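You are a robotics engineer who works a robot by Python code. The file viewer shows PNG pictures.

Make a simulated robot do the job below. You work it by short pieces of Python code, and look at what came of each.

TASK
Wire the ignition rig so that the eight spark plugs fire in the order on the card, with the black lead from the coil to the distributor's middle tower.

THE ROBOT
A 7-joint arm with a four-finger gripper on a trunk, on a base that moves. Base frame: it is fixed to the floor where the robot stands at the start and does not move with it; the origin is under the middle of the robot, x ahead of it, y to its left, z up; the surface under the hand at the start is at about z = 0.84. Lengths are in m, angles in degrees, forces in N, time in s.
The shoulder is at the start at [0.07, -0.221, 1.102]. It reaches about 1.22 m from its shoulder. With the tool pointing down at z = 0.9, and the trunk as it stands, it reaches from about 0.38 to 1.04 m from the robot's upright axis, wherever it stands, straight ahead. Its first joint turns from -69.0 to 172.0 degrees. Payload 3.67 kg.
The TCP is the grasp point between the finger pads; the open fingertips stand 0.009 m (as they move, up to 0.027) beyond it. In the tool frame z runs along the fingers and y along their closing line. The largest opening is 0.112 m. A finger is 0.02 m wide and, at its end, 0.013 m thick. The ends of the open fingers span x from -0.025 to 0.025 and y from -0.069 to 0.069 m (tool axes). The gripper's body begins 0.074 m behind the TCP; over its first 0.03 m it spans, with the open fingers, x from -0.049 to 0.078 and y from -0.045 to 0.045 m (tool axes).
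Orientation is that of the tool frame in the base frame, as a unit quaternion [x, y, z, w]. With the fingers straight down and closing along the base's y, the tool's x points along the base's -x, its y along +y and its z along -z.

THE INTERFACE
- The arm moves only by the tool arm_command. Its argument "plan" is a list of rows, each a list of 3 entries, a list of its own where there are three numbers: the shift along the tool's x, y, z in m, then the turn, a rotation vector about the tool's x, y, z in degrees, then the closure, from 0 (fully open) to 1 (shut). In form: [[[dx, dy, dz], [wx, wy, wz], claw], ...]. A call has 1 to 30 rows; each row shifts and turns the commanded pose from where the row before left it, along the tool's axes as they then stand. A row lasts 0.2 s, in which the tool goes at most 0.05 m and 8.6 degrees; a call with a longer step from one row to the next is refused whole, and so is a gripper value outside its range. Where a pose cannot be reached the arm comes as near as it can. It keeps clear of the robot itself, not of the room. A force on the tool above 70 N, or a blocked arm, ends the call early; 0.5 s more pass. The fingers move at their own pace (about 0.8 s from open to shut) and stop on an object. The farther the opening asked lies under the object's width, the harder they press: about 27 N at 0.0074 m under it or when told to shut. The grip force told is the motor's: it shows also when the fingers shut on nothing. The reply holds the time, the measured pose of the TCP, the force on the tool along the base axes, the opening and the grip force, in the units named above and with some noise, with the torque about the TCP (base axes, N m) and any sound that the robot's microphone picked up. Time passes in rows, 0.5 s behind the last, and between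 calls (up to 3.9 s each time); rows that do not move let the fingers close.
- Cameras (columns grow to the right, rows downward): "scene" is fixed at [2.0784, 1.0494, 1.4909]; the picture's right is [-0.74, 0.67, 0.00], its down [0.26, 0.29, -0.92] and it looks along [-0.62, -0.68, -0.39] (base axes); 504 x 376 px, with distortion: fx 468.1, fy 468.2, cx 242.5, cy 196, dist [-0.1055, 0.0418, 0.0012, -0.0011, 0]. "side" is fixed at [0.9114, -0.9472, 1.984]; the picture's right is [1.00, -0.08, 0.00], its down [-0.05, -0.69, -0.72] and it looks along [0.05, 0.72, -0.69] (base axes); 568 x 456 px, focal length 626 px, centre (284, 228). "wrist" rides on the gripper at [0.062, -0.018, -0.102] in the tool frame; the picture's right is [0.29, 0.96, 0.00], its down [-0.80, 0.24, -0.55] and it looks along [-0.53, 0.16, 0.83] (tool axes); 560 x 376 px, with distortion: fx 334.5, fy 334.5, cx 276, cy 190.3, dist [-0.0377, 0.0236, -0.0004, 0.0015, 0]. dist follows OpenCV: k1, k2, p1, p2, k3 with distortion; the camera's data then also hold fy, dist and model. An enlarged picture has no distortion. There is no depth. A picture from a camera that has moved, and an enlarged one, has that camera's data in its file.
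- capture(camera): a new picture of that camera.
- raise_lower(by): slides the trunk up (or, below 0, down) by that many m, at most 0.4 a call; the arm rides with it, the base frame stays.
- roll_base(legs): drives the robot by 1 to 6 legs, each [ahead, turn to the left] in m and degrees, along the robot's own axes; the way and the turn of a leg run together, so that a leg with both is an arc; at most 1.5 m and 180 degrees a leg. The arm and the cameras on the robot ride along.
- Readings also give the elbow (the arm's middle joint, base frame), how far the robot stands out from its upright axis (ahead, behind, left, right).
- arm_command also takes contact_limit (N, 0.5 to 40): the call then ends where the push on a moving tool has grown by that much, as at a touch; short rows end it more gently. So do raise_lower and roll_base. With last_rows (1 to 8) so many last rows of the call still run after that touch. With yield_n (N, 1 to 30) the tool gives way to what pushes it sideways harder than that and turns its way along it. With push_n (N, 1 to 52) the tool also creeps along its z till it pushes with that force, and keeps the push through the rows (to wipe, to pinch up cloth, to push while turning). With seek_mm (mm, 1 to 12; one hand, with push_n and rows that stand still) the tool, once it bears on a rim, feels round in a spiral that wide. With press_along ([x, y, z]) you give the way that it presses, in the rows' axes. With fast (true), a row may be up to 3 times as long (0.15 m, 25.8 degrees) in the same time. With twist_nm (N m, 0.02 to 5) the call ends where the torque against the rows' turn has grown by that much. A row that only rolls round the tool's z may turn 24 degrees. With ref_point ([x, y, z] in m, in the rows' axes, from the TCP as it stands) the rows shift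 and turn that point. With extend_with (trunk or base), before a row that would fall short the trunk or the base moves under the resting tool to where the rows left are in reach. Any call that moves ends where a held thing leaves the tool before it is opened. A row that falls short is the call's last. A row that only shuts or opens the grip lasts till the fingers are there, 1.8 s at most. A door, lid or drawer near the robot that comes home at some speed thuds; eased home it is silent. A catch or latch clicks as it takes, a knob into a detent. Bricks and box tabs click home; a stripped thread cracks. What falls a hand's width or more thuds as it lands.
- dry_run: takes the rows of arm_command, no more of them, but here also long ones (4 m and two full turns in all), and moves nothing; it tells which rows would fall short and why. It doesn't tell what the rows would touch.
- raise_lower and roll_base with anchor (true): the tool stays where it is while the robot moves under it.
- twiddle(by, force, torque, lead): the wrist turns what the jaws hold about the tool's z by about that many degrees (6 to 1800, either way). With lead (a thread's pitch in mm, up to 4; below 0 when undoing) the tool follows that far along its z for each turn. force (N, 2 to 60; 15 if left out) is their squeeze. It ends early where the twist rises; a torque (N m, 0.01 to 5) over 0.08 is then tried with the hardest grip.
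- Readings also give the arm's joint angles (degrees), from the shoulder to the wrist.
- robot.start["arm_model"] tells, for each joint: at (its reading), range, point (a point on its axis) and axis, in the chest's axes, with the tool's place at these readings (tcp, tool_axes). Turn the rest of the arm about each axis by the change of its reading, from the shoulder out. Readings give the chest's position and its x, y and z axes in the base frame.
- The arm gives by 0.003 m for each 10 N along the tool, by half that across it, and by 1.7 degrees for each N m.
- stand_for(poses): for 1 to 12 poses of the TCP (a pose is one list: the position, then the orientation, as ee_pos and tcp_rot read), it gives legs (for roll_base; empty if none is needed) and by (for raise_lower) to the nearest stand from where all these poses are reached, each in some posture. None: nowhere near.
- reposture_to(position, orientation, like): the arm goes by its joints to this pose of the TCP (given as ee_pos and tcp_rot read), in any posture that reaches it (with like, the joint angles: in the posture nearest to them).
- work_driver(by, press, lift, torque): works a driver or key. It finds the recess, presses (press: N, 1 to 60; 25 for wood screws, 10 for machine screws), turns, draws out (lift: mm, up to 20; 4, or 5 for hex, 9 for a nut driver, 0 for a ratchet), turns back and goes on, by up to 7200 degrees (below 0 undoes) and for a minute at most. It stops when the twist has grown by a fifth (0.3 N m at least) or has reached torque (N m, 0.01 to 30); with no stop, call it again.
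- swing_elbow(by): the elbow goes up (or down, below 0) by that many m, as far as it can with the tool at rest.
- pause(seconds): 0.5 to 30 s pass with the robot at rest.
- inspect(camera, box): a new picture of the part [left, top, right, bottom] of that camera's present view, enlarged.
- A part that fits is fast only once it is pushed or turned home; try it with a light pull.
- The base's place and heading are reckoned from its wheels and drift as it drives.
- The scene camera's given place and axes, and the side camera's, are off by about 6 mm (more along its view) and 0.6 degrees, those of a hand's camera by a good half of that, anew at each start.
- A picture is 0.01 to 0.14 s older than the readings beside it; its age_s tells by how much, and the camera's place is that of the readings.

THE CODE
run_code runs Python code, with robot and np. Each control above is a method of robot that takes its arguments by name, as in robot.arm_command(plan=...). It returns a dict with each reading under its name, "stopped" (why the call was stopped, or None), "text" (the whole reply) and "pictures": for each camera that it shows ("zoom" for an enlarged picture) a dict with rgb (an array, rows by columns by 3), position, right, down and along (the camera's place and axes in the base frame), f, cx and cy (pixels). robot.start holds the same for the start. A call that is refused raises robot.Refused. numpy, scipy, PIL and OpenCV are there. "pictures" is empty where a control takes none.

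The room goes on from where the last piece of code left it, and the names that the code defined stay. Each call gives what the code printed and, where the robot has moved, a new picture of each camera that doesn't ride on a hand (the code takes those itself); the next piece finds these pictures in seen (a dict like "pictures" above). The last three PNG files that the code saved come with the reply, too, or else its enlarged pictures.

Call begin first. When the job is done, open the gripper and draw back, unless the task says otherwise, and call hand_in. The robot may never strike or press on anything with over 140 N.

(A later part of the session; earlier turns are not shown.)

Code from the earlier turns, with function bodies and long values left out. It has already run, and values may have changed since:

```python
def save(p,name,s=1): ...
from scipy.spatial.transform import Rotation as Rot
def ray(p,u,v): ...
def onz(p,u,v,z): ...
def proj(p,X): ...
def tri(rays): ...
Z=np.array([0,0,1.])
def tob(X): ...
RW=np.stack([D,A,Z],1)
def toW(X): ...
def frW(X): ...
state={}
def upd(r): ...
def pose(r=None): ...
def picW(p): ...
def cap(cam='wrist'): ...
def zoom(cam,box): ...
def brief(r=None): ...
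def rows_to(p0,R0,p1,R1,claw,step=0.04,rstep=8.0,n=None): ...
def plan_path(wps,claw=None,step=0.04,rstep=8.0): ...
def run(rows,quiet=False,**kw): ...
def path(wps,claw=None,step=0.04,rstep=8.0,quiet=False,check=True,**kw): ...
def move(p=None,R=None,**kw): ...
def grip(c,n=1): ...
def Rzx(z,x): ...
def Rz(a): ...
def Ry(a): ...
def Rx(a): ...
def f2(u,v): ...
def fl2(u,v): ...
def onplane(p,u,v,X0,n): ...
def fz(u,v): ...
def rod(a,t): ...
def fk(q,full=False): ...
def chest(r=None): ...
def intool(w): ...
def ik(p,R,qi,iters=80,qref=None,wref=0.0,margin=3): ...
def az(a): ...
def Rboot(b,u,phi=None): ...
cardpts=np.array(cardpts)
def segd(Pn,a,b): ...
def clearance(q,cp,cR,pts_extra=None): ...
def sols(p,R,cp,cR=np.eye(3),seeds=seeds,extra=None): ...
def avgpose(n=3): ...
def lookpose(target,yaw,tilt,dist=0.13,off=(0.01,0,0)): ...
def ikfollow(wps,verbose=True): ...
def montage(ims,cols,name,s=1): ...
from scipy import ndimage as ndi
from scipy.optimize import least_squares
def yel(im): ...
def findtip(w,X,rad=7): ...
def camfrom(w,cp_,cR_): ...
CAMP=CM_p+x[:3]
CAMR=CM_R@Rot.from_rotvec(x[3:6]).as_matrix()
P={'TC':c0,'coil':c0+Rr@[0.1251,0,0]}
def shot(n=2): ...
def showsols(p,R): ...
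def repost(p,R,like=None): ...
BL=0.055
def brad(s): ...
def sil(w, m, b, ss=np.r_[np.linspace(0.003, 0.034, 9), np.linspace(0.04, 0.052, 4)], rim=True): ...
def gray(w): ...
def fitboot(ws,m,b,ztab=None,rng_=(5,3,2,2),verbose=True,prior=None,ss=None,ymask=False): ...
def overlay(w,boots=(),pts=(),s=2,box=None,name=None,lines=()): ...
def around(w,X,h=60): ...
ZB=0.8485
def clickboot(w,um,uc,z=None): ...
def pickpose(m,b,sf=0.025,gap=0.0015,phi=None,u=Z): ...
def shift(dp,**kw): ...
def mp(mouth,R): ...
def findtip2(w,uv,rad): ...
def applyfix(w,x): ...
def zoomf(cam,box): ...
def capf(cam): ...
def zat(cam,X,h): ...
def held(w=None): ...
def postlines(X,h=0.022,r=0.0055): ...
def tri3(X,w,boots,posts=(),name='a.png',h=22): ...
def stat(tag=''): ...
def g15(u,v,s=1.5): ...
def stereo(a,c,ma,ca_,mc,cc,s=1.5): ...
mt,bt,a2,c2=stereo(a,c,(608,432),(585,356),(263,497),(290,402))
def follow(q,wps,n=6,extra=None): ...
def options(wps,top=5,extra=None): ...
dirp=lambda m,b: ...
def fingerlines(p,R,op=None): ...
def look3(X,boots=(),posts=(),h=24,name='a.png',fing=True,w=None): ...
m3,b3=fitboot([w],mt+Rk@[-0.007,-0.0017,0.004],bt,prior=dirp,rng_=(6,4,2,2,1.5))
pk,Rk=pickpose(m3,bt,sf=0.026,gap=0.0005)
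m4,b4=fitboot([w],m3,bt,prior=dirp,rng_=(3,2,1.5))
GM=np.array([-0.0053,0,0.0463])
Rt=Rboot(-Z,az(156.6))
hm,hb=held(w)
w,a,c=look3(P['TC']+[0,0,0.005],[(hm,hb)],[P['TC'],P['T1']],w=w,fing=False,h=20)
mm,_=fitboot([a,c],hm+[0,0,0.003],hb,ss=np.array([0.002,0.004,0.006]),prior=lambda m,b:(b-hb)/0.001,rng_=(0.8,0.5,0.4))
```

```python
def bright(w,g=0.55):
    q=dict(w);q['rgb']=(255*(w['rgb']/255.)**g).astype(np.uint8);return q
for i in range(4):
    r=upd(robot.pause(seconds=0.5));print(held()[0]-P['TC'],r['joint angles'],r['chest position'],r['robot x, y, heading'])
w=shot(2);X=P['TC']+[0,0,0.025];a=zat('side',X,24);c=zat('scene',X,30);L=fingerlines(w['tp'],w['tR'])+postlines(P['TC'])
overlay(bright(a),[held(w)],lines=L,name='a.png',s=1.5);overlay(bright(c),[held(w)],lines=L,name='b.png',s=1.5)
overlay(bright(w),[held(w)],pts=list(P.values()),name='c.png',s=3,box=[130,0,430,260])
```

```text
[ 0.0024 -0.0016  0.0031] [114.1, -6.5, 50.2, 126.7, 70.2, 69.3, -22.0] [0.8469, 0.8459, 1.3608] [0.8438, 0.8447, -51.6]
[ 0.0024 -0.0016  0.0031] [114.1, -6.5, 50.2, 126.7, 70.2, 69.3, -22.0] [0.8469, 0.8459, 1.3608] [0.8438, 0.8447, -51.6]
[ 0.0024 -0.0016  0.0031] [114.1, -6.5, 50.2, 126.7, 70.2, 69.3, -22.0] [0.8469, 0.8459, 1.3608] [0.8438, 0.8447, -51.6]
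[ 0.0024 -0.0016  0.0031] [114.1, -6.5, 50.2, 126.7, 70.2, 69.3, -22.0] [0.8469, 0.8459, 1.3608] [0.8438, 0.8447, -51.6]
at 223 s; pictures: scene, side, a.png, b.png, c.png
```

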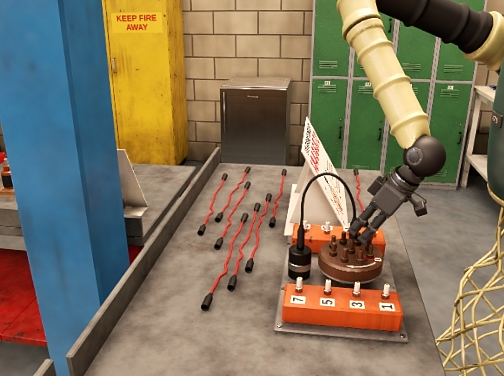

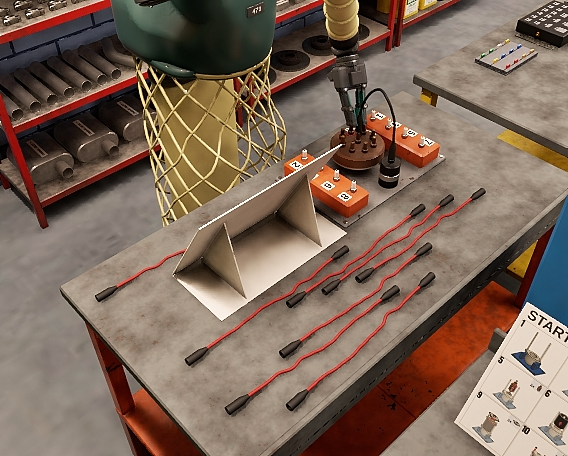

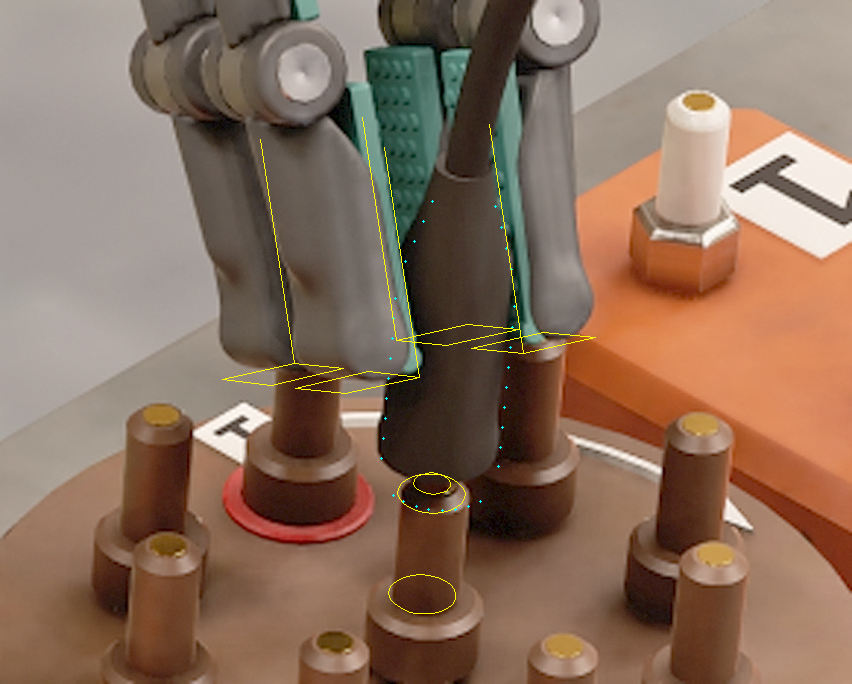

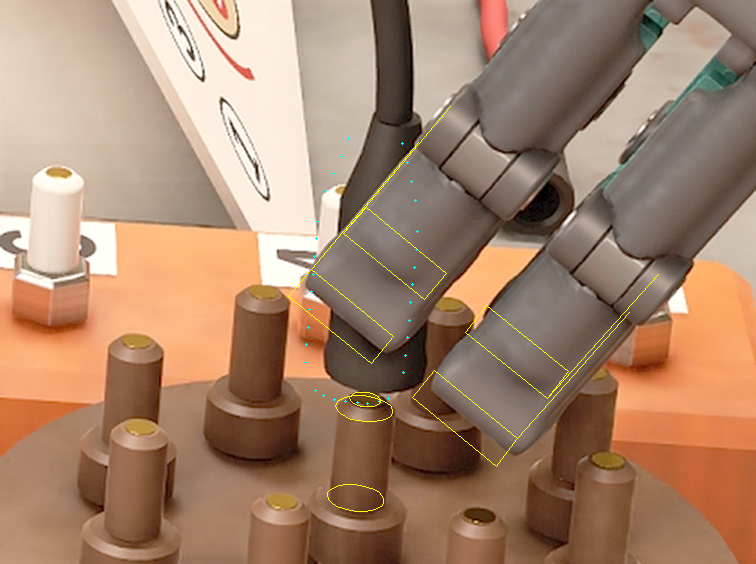

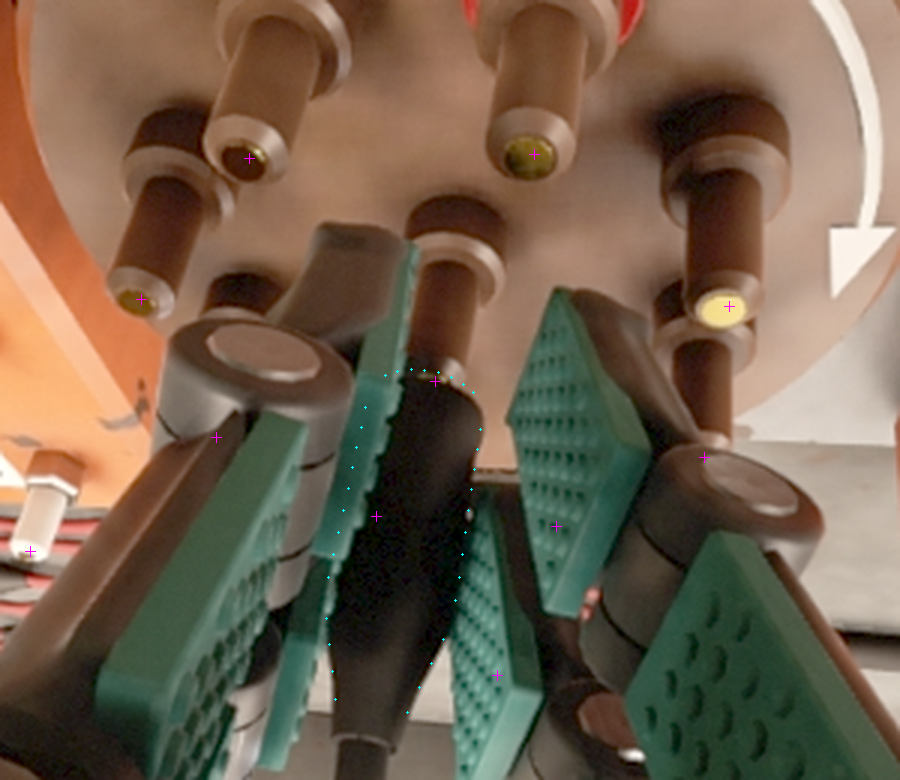

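```python
def fitmouth(views,m0,hb,ss=(0.002,0.004,0.006),grid=0.004,verbose=True):
    # coarse search on edge strength, then refine
    best=[];ss=np.array(ss);offs=np.arange(-grid,grid+1e-9,0.001)
    G=np.array(np.meshgrid(offs,offs,offs)).reshape(3,-1).T;sc=np.zeros(len(G))
    for w in views:
        pts,nr=sil(w,m0,hb,ss=ss);nr/=np.linalg.norm(nr,axis=1)[:,None];g=gray(w)
        ui=proj(w,pts-nr*0.0007);uo=proj(w,pts+nr*0.0007);du=proj(w,m0+G)-proj(w,m0)
        f=lambda u:ndi.map_coordinates(g,[(u[None,:,1]+du[:,None,1]),(u[None,:,0]+du[:,None,0])],order=1,mode='nearest')
        sc+=np.clip(f(uo)-f(ui),-0.1,0.35).mean(1)
    m1=m0+G[sc.argmax()]
    return fitboot(views,m1,hb,ss=ss,prior=lambda m,b:np.r_[(b-hb)/0.001,(m-m1)/0.003],rng_=tuple(x_*4500/views[0]['f']*0.3 if views[0]['f']>1000 else x_*2 for x_ in (1,0.8)),verbose=verbose)[0]
hm,hb=held(w)
mm=fitmouth([a,c],hm+[-0.003,0.003,0.003],hb);print(mm-P['TC'])
montage([overlay(bright(a),[(mm,hb)],s=1)[41:415,84:484],overlay(bright(c),[(mm,hb)],s=1)[:374,52:452]],2,'a.png',1.3)
```

```text
boot m [0.1653 0.8763 0.9655] b [-0.0017 -0.0015 -1.    ] n [8, 11] med res 0.05
[-0.0007 -0.0002  0.0063]
at 223 s; pictures: a.png
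```

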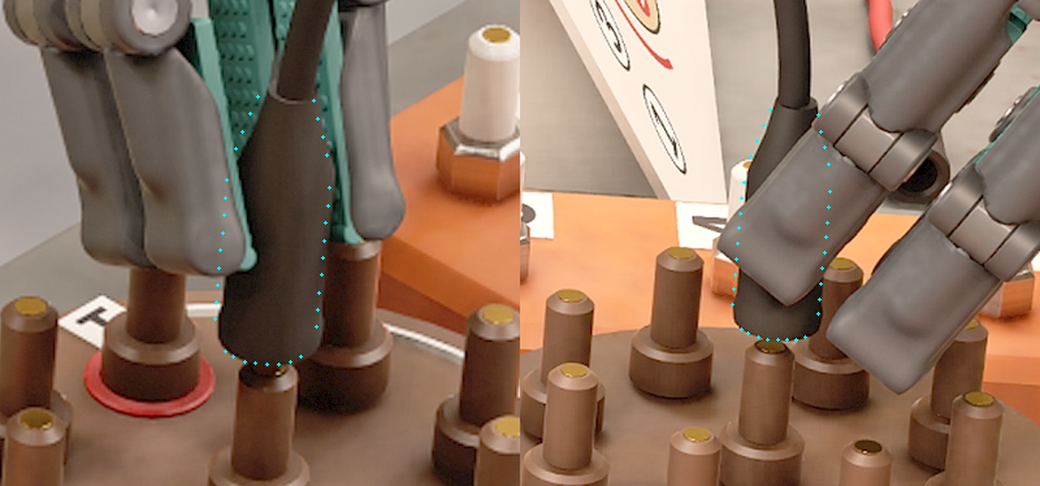

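```python
def FW(): return RW.T@np.array(state['r']['ft_force'])
def insert(h,fmax=22):
    z0=held()[0][2]
    r=shift([0,0,-(h+0.007)],step=0.002,contact_limit=5,quiet=True);stat('entry')
    if r['stopped']: print('STOPPED EARLY, depth',z0-held()[0][2]-h);return False
    return push(z0-h,fmax)
def push(ztop,fmax=22):
    snap=False
    for i in range(16):
        r=shift([0,0,-0.0018],step=0.001,quiet=True);F=FW()
        print(f"  d={1000*(ztop-held()[0][2]):.1f} F={F.round(1)}",r.get('heard') or '',r['stopped'] or '')
        if r.get('heard') and 'snap' in str(r['heard']): snap=True
        if snap and F[2]>7: break
        if F[2]>fmax or np.linalg.norm(F[:2])>14: break
    return snap
def pulltest():
    z0=held()[0][2];out=[]
    for i in range(10):
        F=FW();dz=np.clip((F[2]+4.5)*0.00035,0.0005,0.003)
        r=shift([0,0,dz],quiet=True);upd(robot.pause(seconds=0.5));F=FW();out.append((round(1000*(held()[0][2]-z0),1),round(F[2],1)))
        if F[2]<-3: break
    print('pull',out);ok=F[2]<-3
    shift([0,0,F[2]*0.00035],quiet=True);return ok
shift([0.001,-0.001,0],quiet=True)
ok=insert(0.0063)
if ok: print(pulltest())
w,a,c=look3(P['TC']+[0,0,-0.005],[],[],fing=False,h=20)
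```

```text
t 225.1 p [0.143  0.885  0.9903] z [ 0.457 -0.197 -0.867] x [-0.797  0.341 -0.498] F [-1.7  0.8  1.1] open 0.0184 gf 27.2 q [113.3, -6.8, 49.4, 126.4, 69.2, 69.1, -21.5] stop stopped in row 7: the force on the tool changed by as much as was asked; the commanded pose now lies on the row's line, as far along as the tool got
entry mouth [0.1683 0.8741 0.9528] F [-1.7  0.8  1.1] M [ 0.01 -0.07  0.07] open 0.0184 | stopped in row 7: the force on the tool changed by as much as was asked; the commanded pose now lies on the row's line, as far along as the tool got | []
STOPPED EARLY, depth 0.004343806719247251
at 226 s; pictures: scene, side, a.png
```

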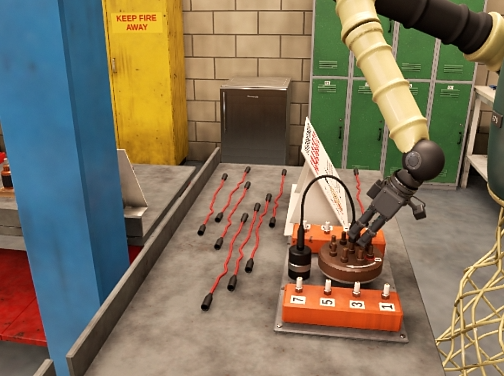

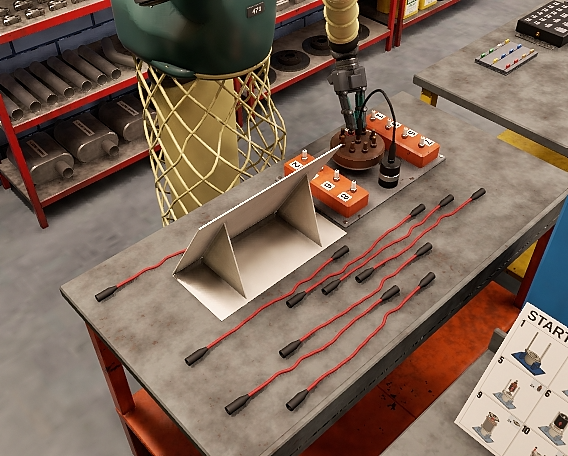

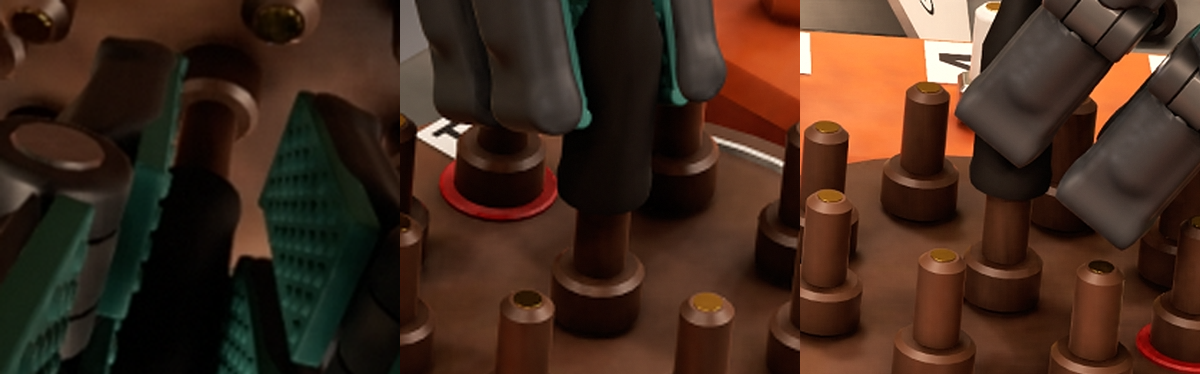

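```python
ok=push(0.9571)
if ok: print(pulltest())
w,a,c=look3(P['TC']+[0,0,-0.005],[],[],fing=False,h=20)
```

```text
d=4.5 F=[-0.5  0.8  2.8]  
  d=6.9 F=[-0.4  1.2  0.3]  
  d=7.2 F=[-1.1  3.2  2.3]  
  d=9.1 F=[-1.2  3.6  2. ]  
  d=8.9 F=[0.3 2.8 3.9]  
  d=12.3 F=[0.2 3.4 2.5]  
  d=15.5 F=[-0.4  2.1  2.8]  
  d=15.6 F=[0.5 2.9 5.2]  
  d=16.8 F=[-2.4  1.2  8.2]  
  d=18.7 F=[-1.7  1.4 11.2]  
  d=19.3 F=[ 2.1  1.4 14.3]  
  d=22.0 F=[0.9 2.1 9.4] snap 
pull [(np.float64(-0.1), np.float64(3.0)), (np.float64(-0.1), np.float64(-6.9))]
True
at 237 s; pictures: scene, side, a.png
```

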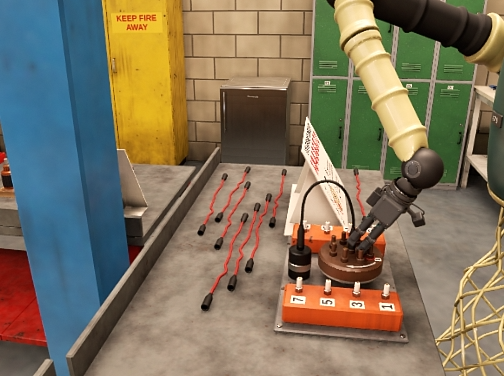

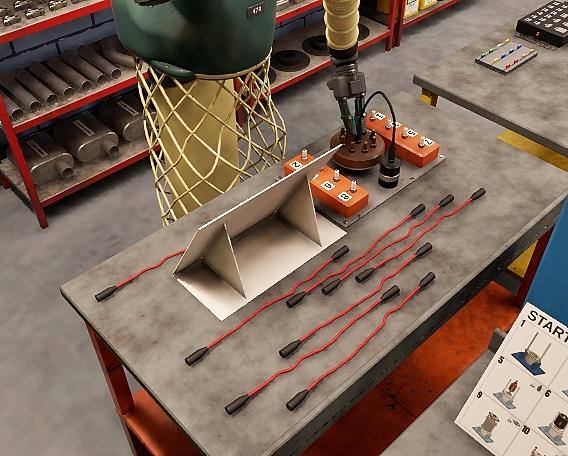

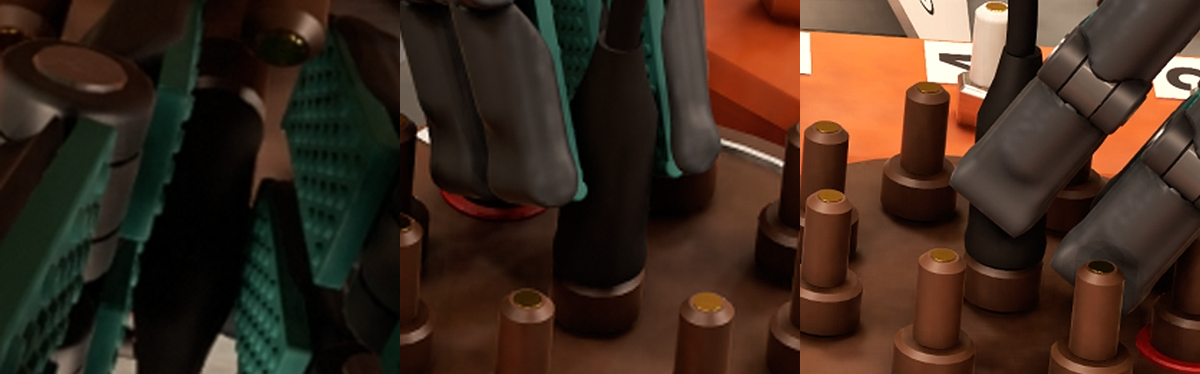

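```python
def pulltest():
    z0=held()[0][2];out=[]
    for i in range(10):
        F=FW();dz=np.clip((F[2]+4)*0.00026,0.0005,0.0025)
        r=shift([0,0,dz],quiet=True);upd(robot.pause(seconds=0.5));F=FW();out.append((round(float(1000*(held()[0][2]-z0)),1),round(float(F[2]),1)))
        if F[2]<-2.8: break
    print('pull',out);ok=F[2]<-2.8 and out[-1][0]<2.5
    shift([0,0,F[2]*0.0003],quiet=True);return ok
def toolshift(d,**kw):
    return shift(pose()[1]@np.array(d,float),**kw)
def release(back=0.06,c=0.78):
    grip(c,2);stat('open')
    r=toolshift([0,0,-back],step=0.01,contact_limit=5,quiet=True);stat('back')
release()
shift([-0.02,0.01,0.10],step=0.02)
save(zat('side',[0.33,0.8,0.9],150),'a.png',2);save(zat('scene',[0.25,0.87,0.97],80),'b.png',1.5)
```

```text
open mouth [0.1692 0.8754 0.9347] F [1.1 2.6 0.4] M [0.03 0.02 0.  ] open 0.0239 | None | []
back mouth [0.1413 0.8874 0.9868] F [-0.2 -0.2 -0.4] M [ 0.04 -0.02  0.  ] open 0.0241 | None | []
t 242.5 p [0.0939 0.9087 1.1246] z [ 0.459 -0.192 -0.868] x [-0.798  0.341 -0.497] F [-0.7  0.7 -0.3] open 0.0241 gf 0.0 q [124.0, -4.2, 63.2, 131.9, 84.0, 73.4, -25.3] stop None
at 243 s; pictures: scene, side, a.png, b.png
```

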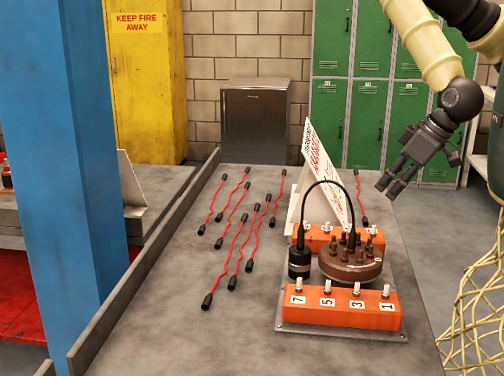

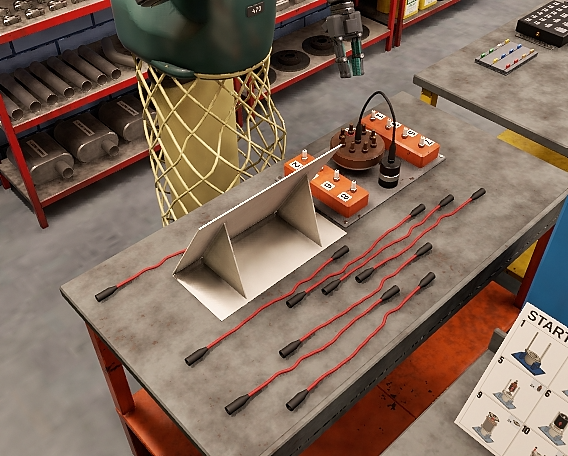

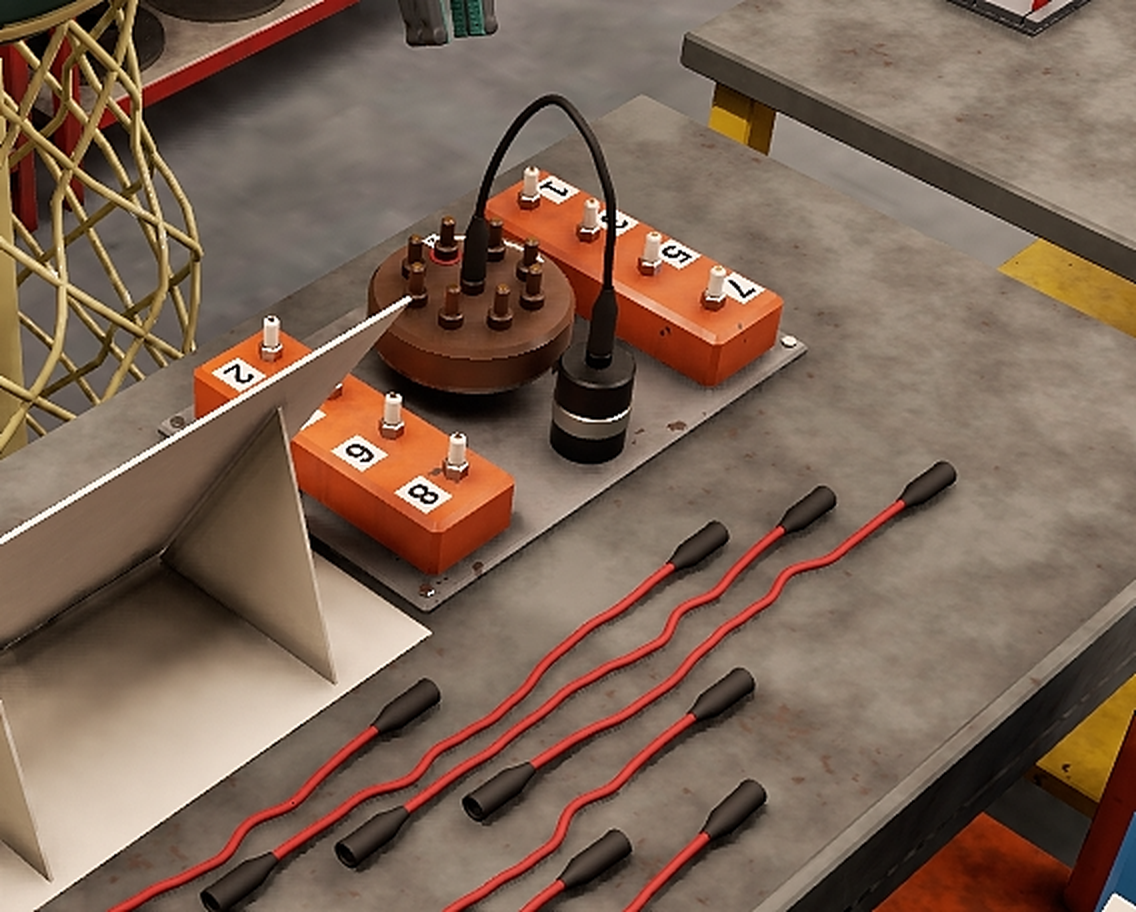

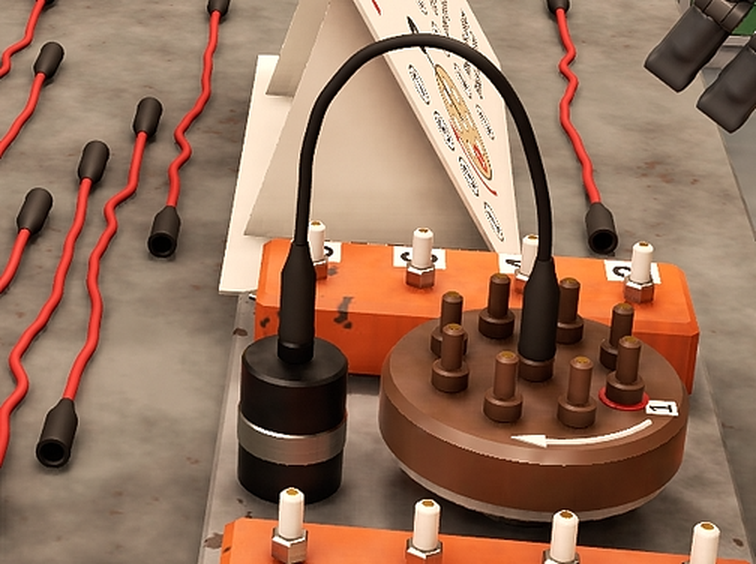

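```python
from scipy.optimize import minimize
import itertools
def rodtail(L,w,mb,N=10,floor=None):
    l=L/N
    def shape(t):
        d=np.stack([np.sin(t),np.cos(t)],1)*np.r_[np.full(N,l),BL][:,None];return np.vstack([[0,BL],[0,BL]+np.cumsum(d,0)])
    def E(t):
        X=shape(t);e=0.5*np.sum(np.diff(np.r_[0,t])**2)/l+w*l*np.sum((X[:N,1]+X[1:N+1,1])/2)+mb*(X[-1,1]+X[-2,1])/2
        if floor is not None: e+=1e6*np.sum(np.minimum(X[:,1]-floor,0)**2)
        return e
    s=minimize(E,np.linspace(0.3,2.6,N+1),method='BFGS');return shape(s.x),s.x
def f(x):
    X,t=rodtail(0.29,np.exp(x[0]),np.exp(x[1]));return np.r_[(X[-1]-[0.233,-0.122])/0.005,(np.degrees(t[-1])-157.5)/2]
s=least_squares(f,np.log([400,40]),diff_step=1e-2);WW,MB=np.exp(s.x);print(WW,MB,s.fun)
for fl in (None,-0.067,-0.093):
    X,t=rodtail(0.395,WW,MB,13,fl);print(fl,X[-1],'incl',np.degrees(t[-1])-90,'apex',X[X[:,1].argmax()])
def arch(A_,B_,L,N=13):
    l=L/N;a=A_+[0,0,0.033];b=B_+[0,0,0.033];c=np.linalg.norm((b-a)[:2]);dz=b[2]-a[2]
    def shape(t): return np.vstack([[0,0],np.cumsum(l*np.stack([np.sin(t),np.cos(t)],1),0)])
    E=lambda t:0.5*np.sum(np.diff(np.r_[0,t,np.pi])**2)/l+WW*l*shape(t)[:,1].sum()
    s=minimize(E,np.linspace(0.2,2.9,N),constraints={'type':'eq','fun':lambda t:(shape(t)[-1]-[c,dz])*100},method='SLSQP',options={'maxiter':300})
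    X=shape(s.x);d=(b-a)*[1,1,0]/c;Y=a+X[:,:1]*d+X[:,1:]*Z
    tt=np.linspace(0,N,4*N+1);return np.stack([np.interp(tt,np.arange(N+1),Y[:,i]) for i in range(3)],1)
LINK={'T1':'P1','T2':'P8','T3':'P4','T4':'P3','T5':'P6','T6':'P5','T7':'P7','T8':'P2'}
ARCH={k:arch(P[k],P[v],0.395) for k,v in LINK.items()};ARCH['TC']=arch(P['TC'],P['coil'],0.29,10)
for k in ARCH: print(k,ARCH[k][ARCH[k][:,2].argmax()])
c=zat('scene',[0.25,0.87,1.0],90);overlay(c,lines=list(ARCH.values()),name='a.png',s=1.5)
```

```text
493.85521948971626 31.710297296573366 [-2.0007  0.7404 -1.5768]
None [ 0.1692 -0.2766] incl 84.22344836486482 apex [0.0529 0.0767]
-0.067 [ 0.3926 -0.067 ] incl 12.465951141927206 apex [0.0457 0.0917]
-0.093 [ 0.3807 -0.093 ] incl 18.948104823824053 apex [0.0462 0.0908]
T1 [0.1099 0.9648 1.138 ]
T2 [0.2134 0.828  1.1126]
T3 [0.1716 0.8263 1.1259]
T4 [0.1851 0.9625 1.137 ]
T5 [0.2157 0.788  1.1382]
T6 [0.2041 0.9257 1.1253]
T7 [0.2149 0.9234 1.1126]
T8 [0.1072 0.79   1.138 ]
TC [0.2286 0.8755 1.1047]
at 243 s; pictures: a.png
```

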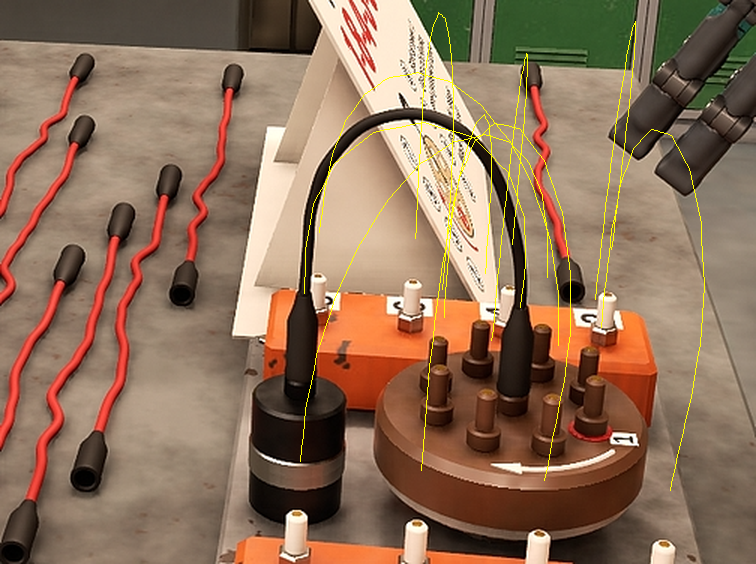

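```python
HB=[ # boxes in tool frame: lo, hi
 ([-0.025,0.0095,-0.01],[0.025,0.0245,0.027]),([-0.025,-0.0245,-0.01],[0.025,-0.0095,0.027]),
 ([-0.026,0.014,-0.074],[0.026,0.038,-0.007]),([-0.026,-0.038,-0.074],[0.026,-0.014,-0.007]),
 ([-0.036,-0.046,-0.15],[0.036,0.046,-0.068]),([-0.05,-0.03,-0.135],[-0.03,0.03,-0.085]),
 ([0.03,-0.04,-0.14],[0.09,0.003,-0.095]),([-0.04,-0.04,-0.26],[0.04,0.04,-0.15])]
HLO=np.array([b[0] for b in HB]);HHI=np.array([b[1] for b in HB])
def handdist(p,R,pts,rad):
    X=(pts-p)@R;d=np.maximum(HLO[None]-X[:,None],X[:,None]-HHI[None])
    sd=np.linalg.norm(np.maximum(d,0),axis=2)+np.minimum(d.max(2),0)
    return (sd.min(1)-rad).min()
def bootpts(X):
    s=np.linspace(0.003,0.055,10);return X+np.outer(s-0.022,Z),brad(s)
def postpts(X):
    return X+np.outer([-0.003,-0.008,-0.014,-0.02,-0.028],Z),np.array([0.0045,0.0055,0.0055,0.0055,0.009])
cardfine=np.array([[0.155+s*0.14,y,0.84+s*0.27] for y in np.linspace(0.4,0.65,26) for s in np.linspace(0,1,30)])
GM0=np.array([-0.0055,0,0.0455])
def inspose(k,u,dh=0,phi=None):
    R=Rboot(-Z,az(u),phi);return P[k]+[0,0,-0.022+dh]-R@GM0,R
US=np.arange(-180,180,7.5)
LEADS=list(LINK)+['TC'];ENDS={**{k:(k,v) for k,v in LINK.items()},'TC':('TC','coil')}
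def leadobs(j):
    b1,r1=bootpts(P[ENDS[j][0]]);b2,r2=bootpts(P[ENDS[j][1]]);return (np.vstack([b1,b2]),np.r_[r1,r2]),(ARCH[j],0.0035)
def posesfor(k,u):
    p,R=inspose(k,u);return [(p,R),(p+[0,0,0.03],R),(p-0.05*R[:,2],R),(p-0.1*R[:,2],R)]
HARD={};SOFT={};STAT={}
for k in list(LINK)+list(LINK.values()):
    pp=[postpts(P[j]) for j in P if j!=k];sp=np.vstack([x_[0] for x_ in pp]);sr=np.concatenate([x_[1] for x_ in pp])
    STAT[k]=np.array([min(min(handdist(p,R,sp,sr),handdist(p,R,cardfine,0.012)) for p,R in posesfor(k,u)) for u in US])
    for j in LEADS:
        h,s_=leadobs(j)
        if k in ENDS[j]: continue
        HARD[k,j]=np.array([min(handdist(p,R,*h) for p,R in posesfor(k,u)) for u in US])
        SOFT[k,j]=np.array([min(handdist(p,R,*s_) for p,R in posesfor(k,u)) for u in US])
def clear(k,done):
    h=STAT[k].copy();s_=np.full(len(US),0.05)
    for j in done: h=np.minimum(h,HARD[k,j]);s_=np.minimum(s_,SOFT[k,j])
    if k in LINK:
        s_=np.minimum(s_,OWN[k])
    return h,s_
OWN={k:np.array([handdist(*inspose(k,u),ARCH[k][8:],0.0035)+0.005 for u in US]) for k in LINK}
def score(k,done):
    h,s_=clear(k,done);v=np.minimum(np.minimum(h*4,0.016),np.minimum(s_+0.004,0.016));return v.max(),US[v.argmax()],h[v.argmax()],s_[v.argmax()]
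from functools import lru_cache
@lru_cache(None)
def bestfrom(done):
    if len(done)==9: return [(0,())]
    out=[]
    for k in LINK:
        if k in done: continue
        c_=sum((0.016-score(e,done)[0])**2 for e in (k,LINK[k]))*1e6
        for c2,seq in bestfrom(done|{k}): out.append((c_+c2,(k,)+seq))
    return sorted(out)[:12]
B=bestfrom(frozenset(['TC']))
for c_,seq in B: print(round(c_),seq)
def report(seq):
    done=['TC']
    for k in seq:
        for e in (k,LINK[k]):
            h,s_=clear(e,done);good=US[(h>0.0015)&(s_>0)];sc=score(e,done)
            print(e,'best u',sc[1],'hard %.1f soft %.1f'%(sc[2]*1000,sc[3]*1000),'ok',good.round(0).astype(int).tolist())
        done.append(k)
report(B[0][1])
```

```text
133 ('T4', 'T3', 'T6', 'T5', 'T2', 'T7', 'T8', 'T1')
133 ('T4', 'T3', 'T6', 'T5', 'T7', 'T2', 'T8', 'T1')
133 ('T4', 'T3', 'T6', 'T5', 'T7', 'T8', 'T2', 'T1')
133 ('T4', 'T3', 'T6', 'T7', 'T5', 'T2', 'T8', 'T1')
133 ('T4', 'T3', 'T6', 'T7', 'T5', 'T8', 'T2', 'T1')
133 ('T4', 'T3', 'T6', 'T7', 'T8', 'T5', 'T2', 'T1')
133 ('T4', 'T3', 'T7', 'T6', 'T5', 'T2', 'T8', 'T1')
133 ('T4', 'T3', 'T7', 'T6', 'T5', 'T8', 'T2', 'T1')
133 ('T4', 'T3', 'T7', 'T6', 'T8', 'T5', 'T2', 'T1')
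133 ('T4', 'T3', 'T7', 'T8', 'T6', 'T5', 'T2', 'T1')
133 ('T4', 'T3', 'T6', 'T5', 'T2', 'T1', 'T7', 'T8')
133 ('T4', 'T3', 'T6', 'T5', 'T2', 'T7', 'T1', 'T8')
T4 best u 52.5 hard 6.8 soft 13.0 ok [38, 45, 52, 60, 68]
P3 best u -180.0 hard 12.4 soft 50.0 ok [-180, -172, -165, -158, -150, -142, -135, -128, -120, -112, -45, -38, -30, -22, -15, -8, 0, 8, 15, 22, 30, 38, 45, 52, 60, 68, 75, 82, 90, 98, 105, 112, 120, 128, 135, 142, 150, 158, 165, 172]
T3 best u 45.0 hard 2.6 soft 5.6 ok [45, 52]
P4 best u -180.0 hard 12.4 soft 50.0 ok [-180, -172, -165, -158, -150, -142, -135, -128, -120, -112, -105, -98, -90, -8, 0, 8, 15, 22, 30, 105, 112, 120, 128, 135, 142, 150, 158, 165, 172]
T6 best u -45.0 hard 7.7 soft 14.4 ok [-52, -45, -38, -30, -22]
P5 best u -45.0 hard 10.1 soft 16.4 ok [-52, -45, -38, -30, -22, -15, -8, 0, 8, 15, 22, 30, 38, 45, 52, 60, 68, 75, 82, 90, 98, 105, 112, 120]
T5 best u -45.0 hard 2.6 soft 4.9 ok [-45]
P6 best u -7.5 hard 9.9 soft 50.0 ok [-8, 0, 8, 15, 22, 30, 38, 45]
T2 best u 127.5 hard 6.2 soft 12.2 ok [112, 120, 128, 135, 142, 150, 158]
P8 best u -30.0 hard 7.5 soft 44.3 ok [-30, -22, -15, -8, 0, 8, 15, 22, 30, 38, 45, 52, 60, 68]
T7 best u -157.5 hard 4.0 soft 22.4 ok [-165, -158, -150, -142, -135, -128]
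P7 best u -60.0 hard 29.0 soft 23.5 ok [-68, -60, -52, -45, -38, -30, -22, -15, -8, 0, 8, 15, 22, 30, 38, 45, 52, 60, 68, 75, 82, 90, 98, 105, 112, 120, 128]
T8 best u -180.0 hard 7.8 soft 14.4 ok [-180, -172, -165, -158, -150, -142, -135, 150, 158, 165, 172]
P2 best u -180.0 hard 46.5 soft 50.0 ok [-180, -172, -165, -158, -150, -142, -135, -128, -120, -112, -105, -98, -90, -82, -75, -68, -60, 90, 98, 105, 112, 120, 128, 135, 142, 150, 158, 165, 172]
T1 best u 135.0 hard 2.6 soft 5.6 ok [-180, 135, 142, 158, 165, 172]
P1 best u -180.0 hard 46.5 soft 50.0 ok [-180, -172, -165, -158, -150, -142, -135, -128, -120, -112, -105, 68, 75, 82, 90, 98, 105, 112, 120, 128, 135, 142, 150, 158, 165, 172]
at 243 s; pictures: none, as the robot has not moved
```

```python
def sweep(k,u):
    p,R=inspose(k,u);return [(p+[0,0,dh],R) for dh in np.arange(0,0.23,0.02)]
def penet(k,u,pts):
    # summed depth of the arch inside the swept hand
    p,R=inspose(k,u);best=np.full(len(pts),9.)
    for dh in np.arange(0,0.23,0.015):
        X=(pts-p-[0,0,dh])@R;d=np.maximum(HLO[None]-X[:,None],X[:,None]-HHI[None])
        best=np.minimum(best,(np.linalg.norm(np.maximum(d,0),axis=2)+np.minimum(d.max(2),0)).min(1))
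    return best.min()-0.0035
def lateral(k,u,pts):
    # how far the arch must give way: distance in plan view out of the hand's footprint
    uu=az(u);tt=np.cross(Z,uu);X=pts-(P[k]-[0,0,0.022]);r=X@uu;t=X@tt;h=X[:,2]
    hw=np.interp(r,[-0.01,0.012,0.03,0.3],[0.024,0.038,0.046,0.046]);low=np.interp(r,[-0.01,0.035,0.095,0.17,0.2],[0.02,0,0.075,0.075,0.2])
    d=np.maximum.reduce([np.abs(t)-hw,-0.01-r,r-0.19,low-h]);return d.min()-0.0035
for k in list(LINK)+list(LINK.values()):
    for j in LEADS:
        if k in ENDS[j]: continue
        SOFT[k,j]=np.array([lateral(k,u,ARCH[j]) for u in US])
bestfrom.cache_clear();B=bestfrom(frozenset(['TC']))
for c_,seq in B[:8]: print(round(c_),seq)
report(B[0][1])
a=zat('side',[0.22,0.87,1.0],70);overlay(a,lines=[ARCH['TC']],name='a.png',s=1.3)
```

```text
851 ('T4', 'T6', 'T5', 'T7', 'T3', 'T2', 'T1', 'T8')
851 ('T4', 'T6', 'T7', 'T3', 'T5', 'T2', 'T1', 'T8')
851 ('T4', 'T6', 'T7', 'T5', 'T3', 'T2', 'T1', 'T8')
851 ('T4', 'T7', 'T6', 'T3', 'T5', 'T2', 'T1', 'T8')
851 ('T4', 'T7', 'T6', 'T5', 'T3', 'T2', 'T1', 'T8')
856 ('T4', 'T6', 'T5', 'T7', 'T3', 'T2', 'T8', 'T1')
856 ('T4', 'T6', 'T5', 'T7', 'T3', 'T8', 'T2', 'T1')
856 ('T4', 'T6', 'T5', 'T7', 'T8', 'T3', 'T2', 'T1')
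T4 best u 75.0 hard 1.4 soft -0.2 ok []
P3 best u -180.0 hard 12.4 soft 50.0 ok [-180, -172, -165, -158, -150, -142, -135, -128, -120, -112, -30, -22, -15, -8, 0, 8, 15, 22, 30, 38, 45, 52, 60, 68, 75, 82, 90, 98, 105, 112, 120, 128, 135, 142, 150, 158, 165, 172]
T6 best u -112.5 hard 4.0 soft 20.6 ok [-120, -112, -105, -98, -90, -82, -52, -45, -38, -30, -22]
P5 best u -37.5 hard 6.6 soft 22.5 ok [-45, -38, -30, -22, -15, -8, 0, 8, 15, 22, 30, 38, 45, 52, 60, 68, 75, 82, 90, 98, 105, 112, 120]
T5 best u -52.5 hard 0.1 soft -6.4 ok []
P6 best u -180.0 hard 12.4 soft 50.0 ok [-180, -172, -165, -158, -150, -142, -8, 0, 8, 15, 22, 30, 38, 45, 142, 150, 158, 165, 172]
T7 best u -157.5 hard 4.0 soft 20.1 ok [-165, -158, -150, -142, -135, -128, -120, -112, -105, -98, -90]
P7 best u -60.0 hard 29.0 soft 21.2 ok [-68, -60, -52, -45, -38, -30, -22, -15, -8, 0, 8, 15, 22, 30, 38, 45, 52, 60, 68, 75, 82, 90, 98, 105, 112, 120]
T3 best u -180.0 hard -0.1 soft -5.8 ok []
P4 best u -180.0 hard 12.4 soft 43.9 ok [-180, -172, -165, -158, -150, -142, -135, -128, -120, -112, -105, -98, -90, 128, 135, 142, 150, 158, 165, 172]
T2 best u 135.0 hard 7.7 soft 12.8 ok [112, 120, 128, 135, 142, 150, 158]
P8 best u -30.0 hard 7.5 soft 34.4 ok [-30, -22, -15, -8, 0, 8, 15, 22, 30, 38, 45, 52, 60]
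T1 best u -180.0 hard 7.7 soft 12.8 ok [-180, -172, -165, -158, 135, 142, 158, 165, 172]
P1 best u -180.0 hard 46.5 soft 46.1 ok [-180, -172, -165, -158, -150, -142, -135, -128, -120, -112, -105, -98, 68, 75, 82, 90, 98, 105, 112, 120, 128, 135, 142, 150, 158, 165, 172]
T8 best u -142.5 hard 2.3 soft 5.2 ok [-180, -172, -158, -150, -142, -135]
P2 best u -180.0 hard 46.5 soft 49.4 ok [-180, -172, -165, -158, -150, -142, -135, -128, -120, -112, -105, -98, -90, -82, -75, -68, -60, 105, 112, 120, 128, 135, 142, 150, 158, 165, 172]
at 243 s; pictures: a.png
```

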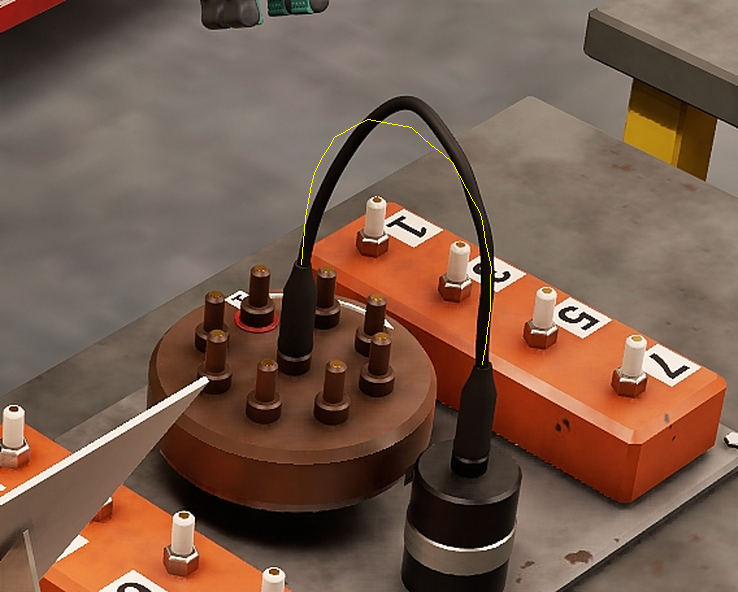

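```python
def rpose(r=None):
    r=r or state['r'];return toW(r['ee_pos']), RW.T@Rot.from_quat(r['tcp_rot']).as_matrix()
state['cmd']=rpose()
def pose(r=None): return state['cmd'][0].copy(),state['cmd'][1].copy()
def brief(r=None):
    r=r or state['r']; p,R=rpose(r)
    print('t',r['t'],'p',p,'e',((p-pose()[0])*1000).round(1),'F',FW().round(1),'open',r['opening'],'q',np.round(r['joint angles']).astype(int).tolist(),r.get('heard') or '',r['stopped'] or '')
def run(rows,quiet=False,**kw):
    for i in range(0,len(rows),30):
        ch=rows[i:i+30];p,R=pose();tr=[(p,R)]
        for d,wv,c in ch:
            p=p+R@np.array(d);R=R@Rot.from_rotvec(np.radians(wv)).as_matrix();tr.append((p,R))
        r=upd(robot.arm_command(plan=ch,**kw));state['claw']=ch[-1][2];pr,Rr_=rpose()
        if r['stopped'] or 'push_n' in kw or 'yield_n' in kw:
            if r['stopped'] and 'on the row' in r['stopped']:
                best=None
                for (a_,Ra),(b_,Rb) in zip(tr[:-1],tr[1:]):
                    d=b_-a_;s=np.clip((pr-a_)@d/max(d@d,1e-12),0,1);x_=a_+s*d;e=np.linalg.norm(x_-pr)
                    if best is None or e<best[0]: best=(e,x_,Ra@Rot.from_rotvec(s*Rot.from_matrix(Ra.T@Rb).as_rotvec()).as_matrix())
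                state['cmd']=best[1:]
            else: state['cmd']=(pr,Rr_)
            if r['stopped']: break
        else:
            if np.linalg.norm(FW())<2.0 and np.linalg.norm(p-tr[0][0])>0.01:
                k=0.2 if np.linalg.norm(pr-p)<0.005 else 1.0
                if k==1.0: print('!! pose off by',pr-p)
                p=p+k*(pr-p);R=R@Rot.from_rotvec(k*Rot.from_matrix(R.T@Rr_).as_rotvec()).as_matrix()
            state['cmd']=(p,R)
        if r.get('heard') and quiet: print('heard',r['heard'])
    if not quiet or r['stopped']: brief()
    return r
def repost(p,R,like=None):
    kw={}
    if like is not None: kw['like']=[float(v) for v in like]
    r=upd(robot.reposture_to(position=frW(p).tolist(),orientation=Rot.from_matrix(RW@R).as_quat().tolist(),**kw))
    state['cmd']=(np.array(p,float),R) if not r['stopped'] and np.linalg.norm(rpose()[0]-p)<0.005 else rpose();brief();return r
def shot(n=1):
    upd(robot.pause(seconds=0.5));state['F']=FW();w=cap();w['tp'],w['tR']=pose();w['q']=np.array(state['r']['joint angles']);w=camfrom(w,CAMP,CAMR);state['w']=w;return w
def rheld(): p,R=rpose();return p+R@GM
def stat(tag=''):
    r=state['r'];print(tag,'mouth',rheld(),'F',FW().round(1),'open',r['opening'],r.get('heard') or '',(r['stopped'] or '')[:60])
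def insert(h,fmax=22):
    z0=held()[0][2]
    r=shift([0,0,-(h+0.004)],step=0.002,contact_limit=7,quiet=True);stat('entry')
    if r['stopped']: print('STOPPED EARLY, depth',z0-held()[0][2]-h);return False
    return push(z0-h,fmax)
def push(ztop,fmax=22):
    snap=False;log=[]
    for i in range(18):
        r=run(rows_to(*pose(),pose()[0]+[0,0,-0.0018],pose()[1],state['claw'],0.001),quiet=True);F=FW();d=1000*(ztop-rheld()[2])
        log.append(f"{d:.0f}:{F[0]:.0f},{F[1]:.0f},{F[2]:.0f}")
        if r.get('heard') and 'snap' in str(r['heard']): snap=True
        if snap and F[2]>7: break
        if F[2]>fmax or np.linalg.norm(F[:2])>14 or (d<7 and F[2]>9): break
    print(' '.join(log),'SNAP' if snap else 'no snap');return snap
def pulltest():
    z0=rheld()[2];out=[]
    for i in range(10):
        F=FW();dz=np.clip((F[2]+4)*0.00026,0.0005,0.0025)
        r=shift([0,0,dz],quiet=True);upd(robot.pause(seconds=0.5));F=FW();out.append((round(float(1000*(rheld()[2]-z0)),1),round(float(F[2]),1)))
        if F[2]<-2.8: break
    print('pull',out);ok=F[2]<-2.8 and out[-1][0]<2.5
    shift([0,0,F[2]*0.0003],quiet=True);return ok
DONE=['TC']
def archpts(): return np.vstack([ARCH[k][::3] for k in DONE]+[np.array([P[k] for k in P])])
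def clearance(q,cp,cR,pts_extra=None):
    p,R,pts,axs=fk(q,True);pts=pts@cR.T+cp;p=cR@p+cp;R=cR@R
    sh,el,wr=pts[1],pts[3],pts[5]
    ob=np.vstack([cardpts,archpts()])
    c=[segd(ob,sh,el)-0.06,segd(ob,el,wr)-0.05,segd(cardpts,wr,p-0.08*R[:,2])-0.055,segd(cardpts,p-0.08*R[:,2],p+0.02*R[:,2])-0.035,np.linalg.norm(cardpts-(p+R@[0.07,-0.018,-0.115]),axis=1).min()-0.03,el[2]-0.84-0.07]
    return min(c)
GM=GM0.copy()
m=np.array([0.490,1.042,0.8485]);b=np.array([0,1.,0]);pk,Rk=pickpose(m,b)
tau=25;T=az(tau)
wps=[(pk+[0,0,0.2],Rk),(pk,Rk),(pk+[0,-0.12,0.25],Rk),(pk+[0,-0.12,0.45],Rk),mp([0.45,1.0,1.27],Rboot(-Z,az(130))),mp(P['P3']+0.19*T+[0,0,0.3],Rboot(-Z,az(tau+180))),mp(P['P3']+0.17*T+[0,0,0.19],Rboot(-Z,az(tau+180))),inspose('P3',tau+180)]
op=options(wps)
report(('T4','T5','T6','T3','T7','T2','T8','T1'))
```

```text
0.067 3 [113.  -5.  24.  77.  64. -43.  49.] -> [ 118.  -20.   43.  121. -134.  -46.  139.]
0.052 3 [110.   0.  31.  77.  53. -38.  54.] -> [ 118.  -20.   43.  121. -134.  -46.  139.]
0.04 3 [108.   4.  37.  77.  44. -35.  59.] -> [ 118.  -20.   43.  121. -134.  -46.  139.]
0.031 3 [105.   6.  42.  77.  36. -32.  64.] -> [ 118.  -20.   43.  121. -134.  -46.  139.]
0.01 3 [100.  12.  52.  77.  14. -29.  79.] -> [ 118.  -20.   43.  121. -134.  -46.  139.]
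T4 best u 75.0 hard 1.4 soft -0.2 ok []
P3 best u -180.0 hard 12.4 soft 50.0 ok [-180, -172, -165, -158, -150, -142, -135, -128, -120, -112, -30, -22, -15, -8, 0, 8, 15, 22, 30, 38, 45, 52, 60, 68, 75, 82, 90, 98, 105, 112, 120, 128, 135, 142, 150, 158, 165, 172]
T5 best u -60.0 hard 5.6 soft -4.7 ok []
P6 best u -180.0 hard 12.4 soft 50.0 ok [-180, -172, -165, -158, -150, -142, -8, 0, 8, 15, 22, 30, 38, 45, 135, 142, 150, 158, 165, 172]
T6 best u -120.0 hard 2.0 soft -0.9 ok []
P5 best u -37.5 hard 6.6 soft 22.5 ok [-45, -38, -30, -22, -15, -8, 0, 8, 15, 22, 30, 38, 45, 52, 60, 68, 75, 82, 90, 98, 105, 112, 120]
T3 best u -180.0 hard -0.1 soft -5.8 ok []
P4 best u -180.0 hard 12.4 soft 43.9 ok [-180, -172, -165, -158, -150, -142, -135, -128, -120, -112, -105, -98, -90, 112, 120, 128, 135, 142, 150, 158, 165, 172]
T7 best u -165.0 hard 2.0 soft 2.7 ok [-165, -158]
P7 best u -60.0 hard 29.0 soft 21.2 ok [-68, -60, -52, -45, -38, -30, -22, -15, -8, 0, 8, 15, 22, 30, 38, 45, 52, 60, 68, 75, 82, 90, 98, 105, 112, 120]
T2 best u 135.0 hard 7.7 soft 12.8 ok [112, 120, 128, 135, 142, 150, 158]
P8 best u -30.0 hard 7.5 soft 34.4 ok [-30, -22, -15, -8, 0, 8, 15, 22, 30, 38, 45, 52, 60]
T8 best u 157.5 hard 4.0 soft 19.8 ok [-180, -172, -165, -158, -150, -142, -135, 150, 158, 165, 172]
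P2 best u -180.0 hard 46.5 soft 49.4 ok [-180, -172, -165, -158, -150, -142, -135, -128, -120, -112, -105, -98, -90, -82, -75, -68, -60, 90, 98, 105, 112, 120, 128, 135, 142, 150, 158, 165, 172]
T1 best u 142.5 hard 2.2 soft 4.9 ok [-180, 135, 142, 158, 165, 172]
P1 best u -180.0 hard 46.5 soft 46.1 ok [-180, -172, -165, -158, -150, -142, -135, -128, -120, -112, -105, 68, 75, 82, 90, 98, 105, 112, 120, 128, 135, 142, 150, 158, 165, 172]
at 243 s; pictures: none, as the robot has not moved
```

```python
def qnow(): return np.array(state['r']['joint angles'])
def goto(p,R,like,verbose=True):
    cp,cR=chest();q1,ok=ik(cR.T@(np.array(p)-cp),cR.T@R,like);assert ok,'no ik'
    qa=qnow();mc=9;zmin=9
    for s in np.linspace(0,1,25):
        q=qa+s*(q1-qa);mc=min(mc,clearance(q,cp,cR));pp,RR=fk(q);pp=cp+cR@pp;zmin=min(zmin,pp[2]);mc=min(mc,handdist(pp,cR@RR,archpts(),0.005))
    if verbose: print('joint path clearance',round(mc,3),'zmin',round(zmin,3),'q',q1.round(0))
    assert mc>0.025
    return repost(p,R,q1)
def go(wps,step=0.025,rstep=6,minc=0.015,quiet=True,**kw):
    for p,R in wps:
        f=follow(qnow(),[(p,R)])
        if f is not None and f[0]<minc: raise RuntimeError(f'clearance {f[0]:.3f}')
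        r=move(p,R,step=step,rstep=rstep,quiet=True,**kw)
        if r['stopped']: return r
        if not quiet: brief()
    print('clear',round(clearance(qnow(),*chest()),3),end=' ');brief();return r
go([(np.array([0.16,0.95,1.3]),pose()[1])])
grip(0.72)
goto(pk+[0,-0.02,0.42],Rk,[113,-5,24,85,64,-43,49])
go([(pk+[0,0,0.2],Rk),(pk+[0,0,0.06],Rk)])
w=shot();m,b=fitboot([w],m,b,ZB,rng_=(9,5,3,2));overlay(w,[(m,b)],name='a.png',s=1.2)
```

```text
clear 0.331 t 245.1 p [0.1596 0.9495 1.3003] e [-0.3 -0.4  0.2] F [-0.3  0.3 -0.1] open 0.0241 q [132, 4, 74, 121, 100, 80, -47]  
joint path clearance 0.165 zmin 1.252 q [131.  -4.  23.  82.  61. -50.  64.]
t 250.2 p [0.4896 0.9849 1.297 ] e [-0.4  0.2 -1.2] F [-0.3 -1.  -0.4] open 0.0316 q [131, -3, 24, 81, 59, -50, 65]  
clear 0.1 t 254.2 p [0.4906 1.005  0.9376] e [ 0.5  0.3 -0.5] F [ 0.1  0.4 -1. ] open 0.0316 q [99, -5, 24, 68, 62, -42, 44]  
boot m [0.4954 1.037  0.8485] b [0.0476 0.9989 0.0003] n [34] med res 0.3
at 255 s; pictures: scene, side, a.png
```

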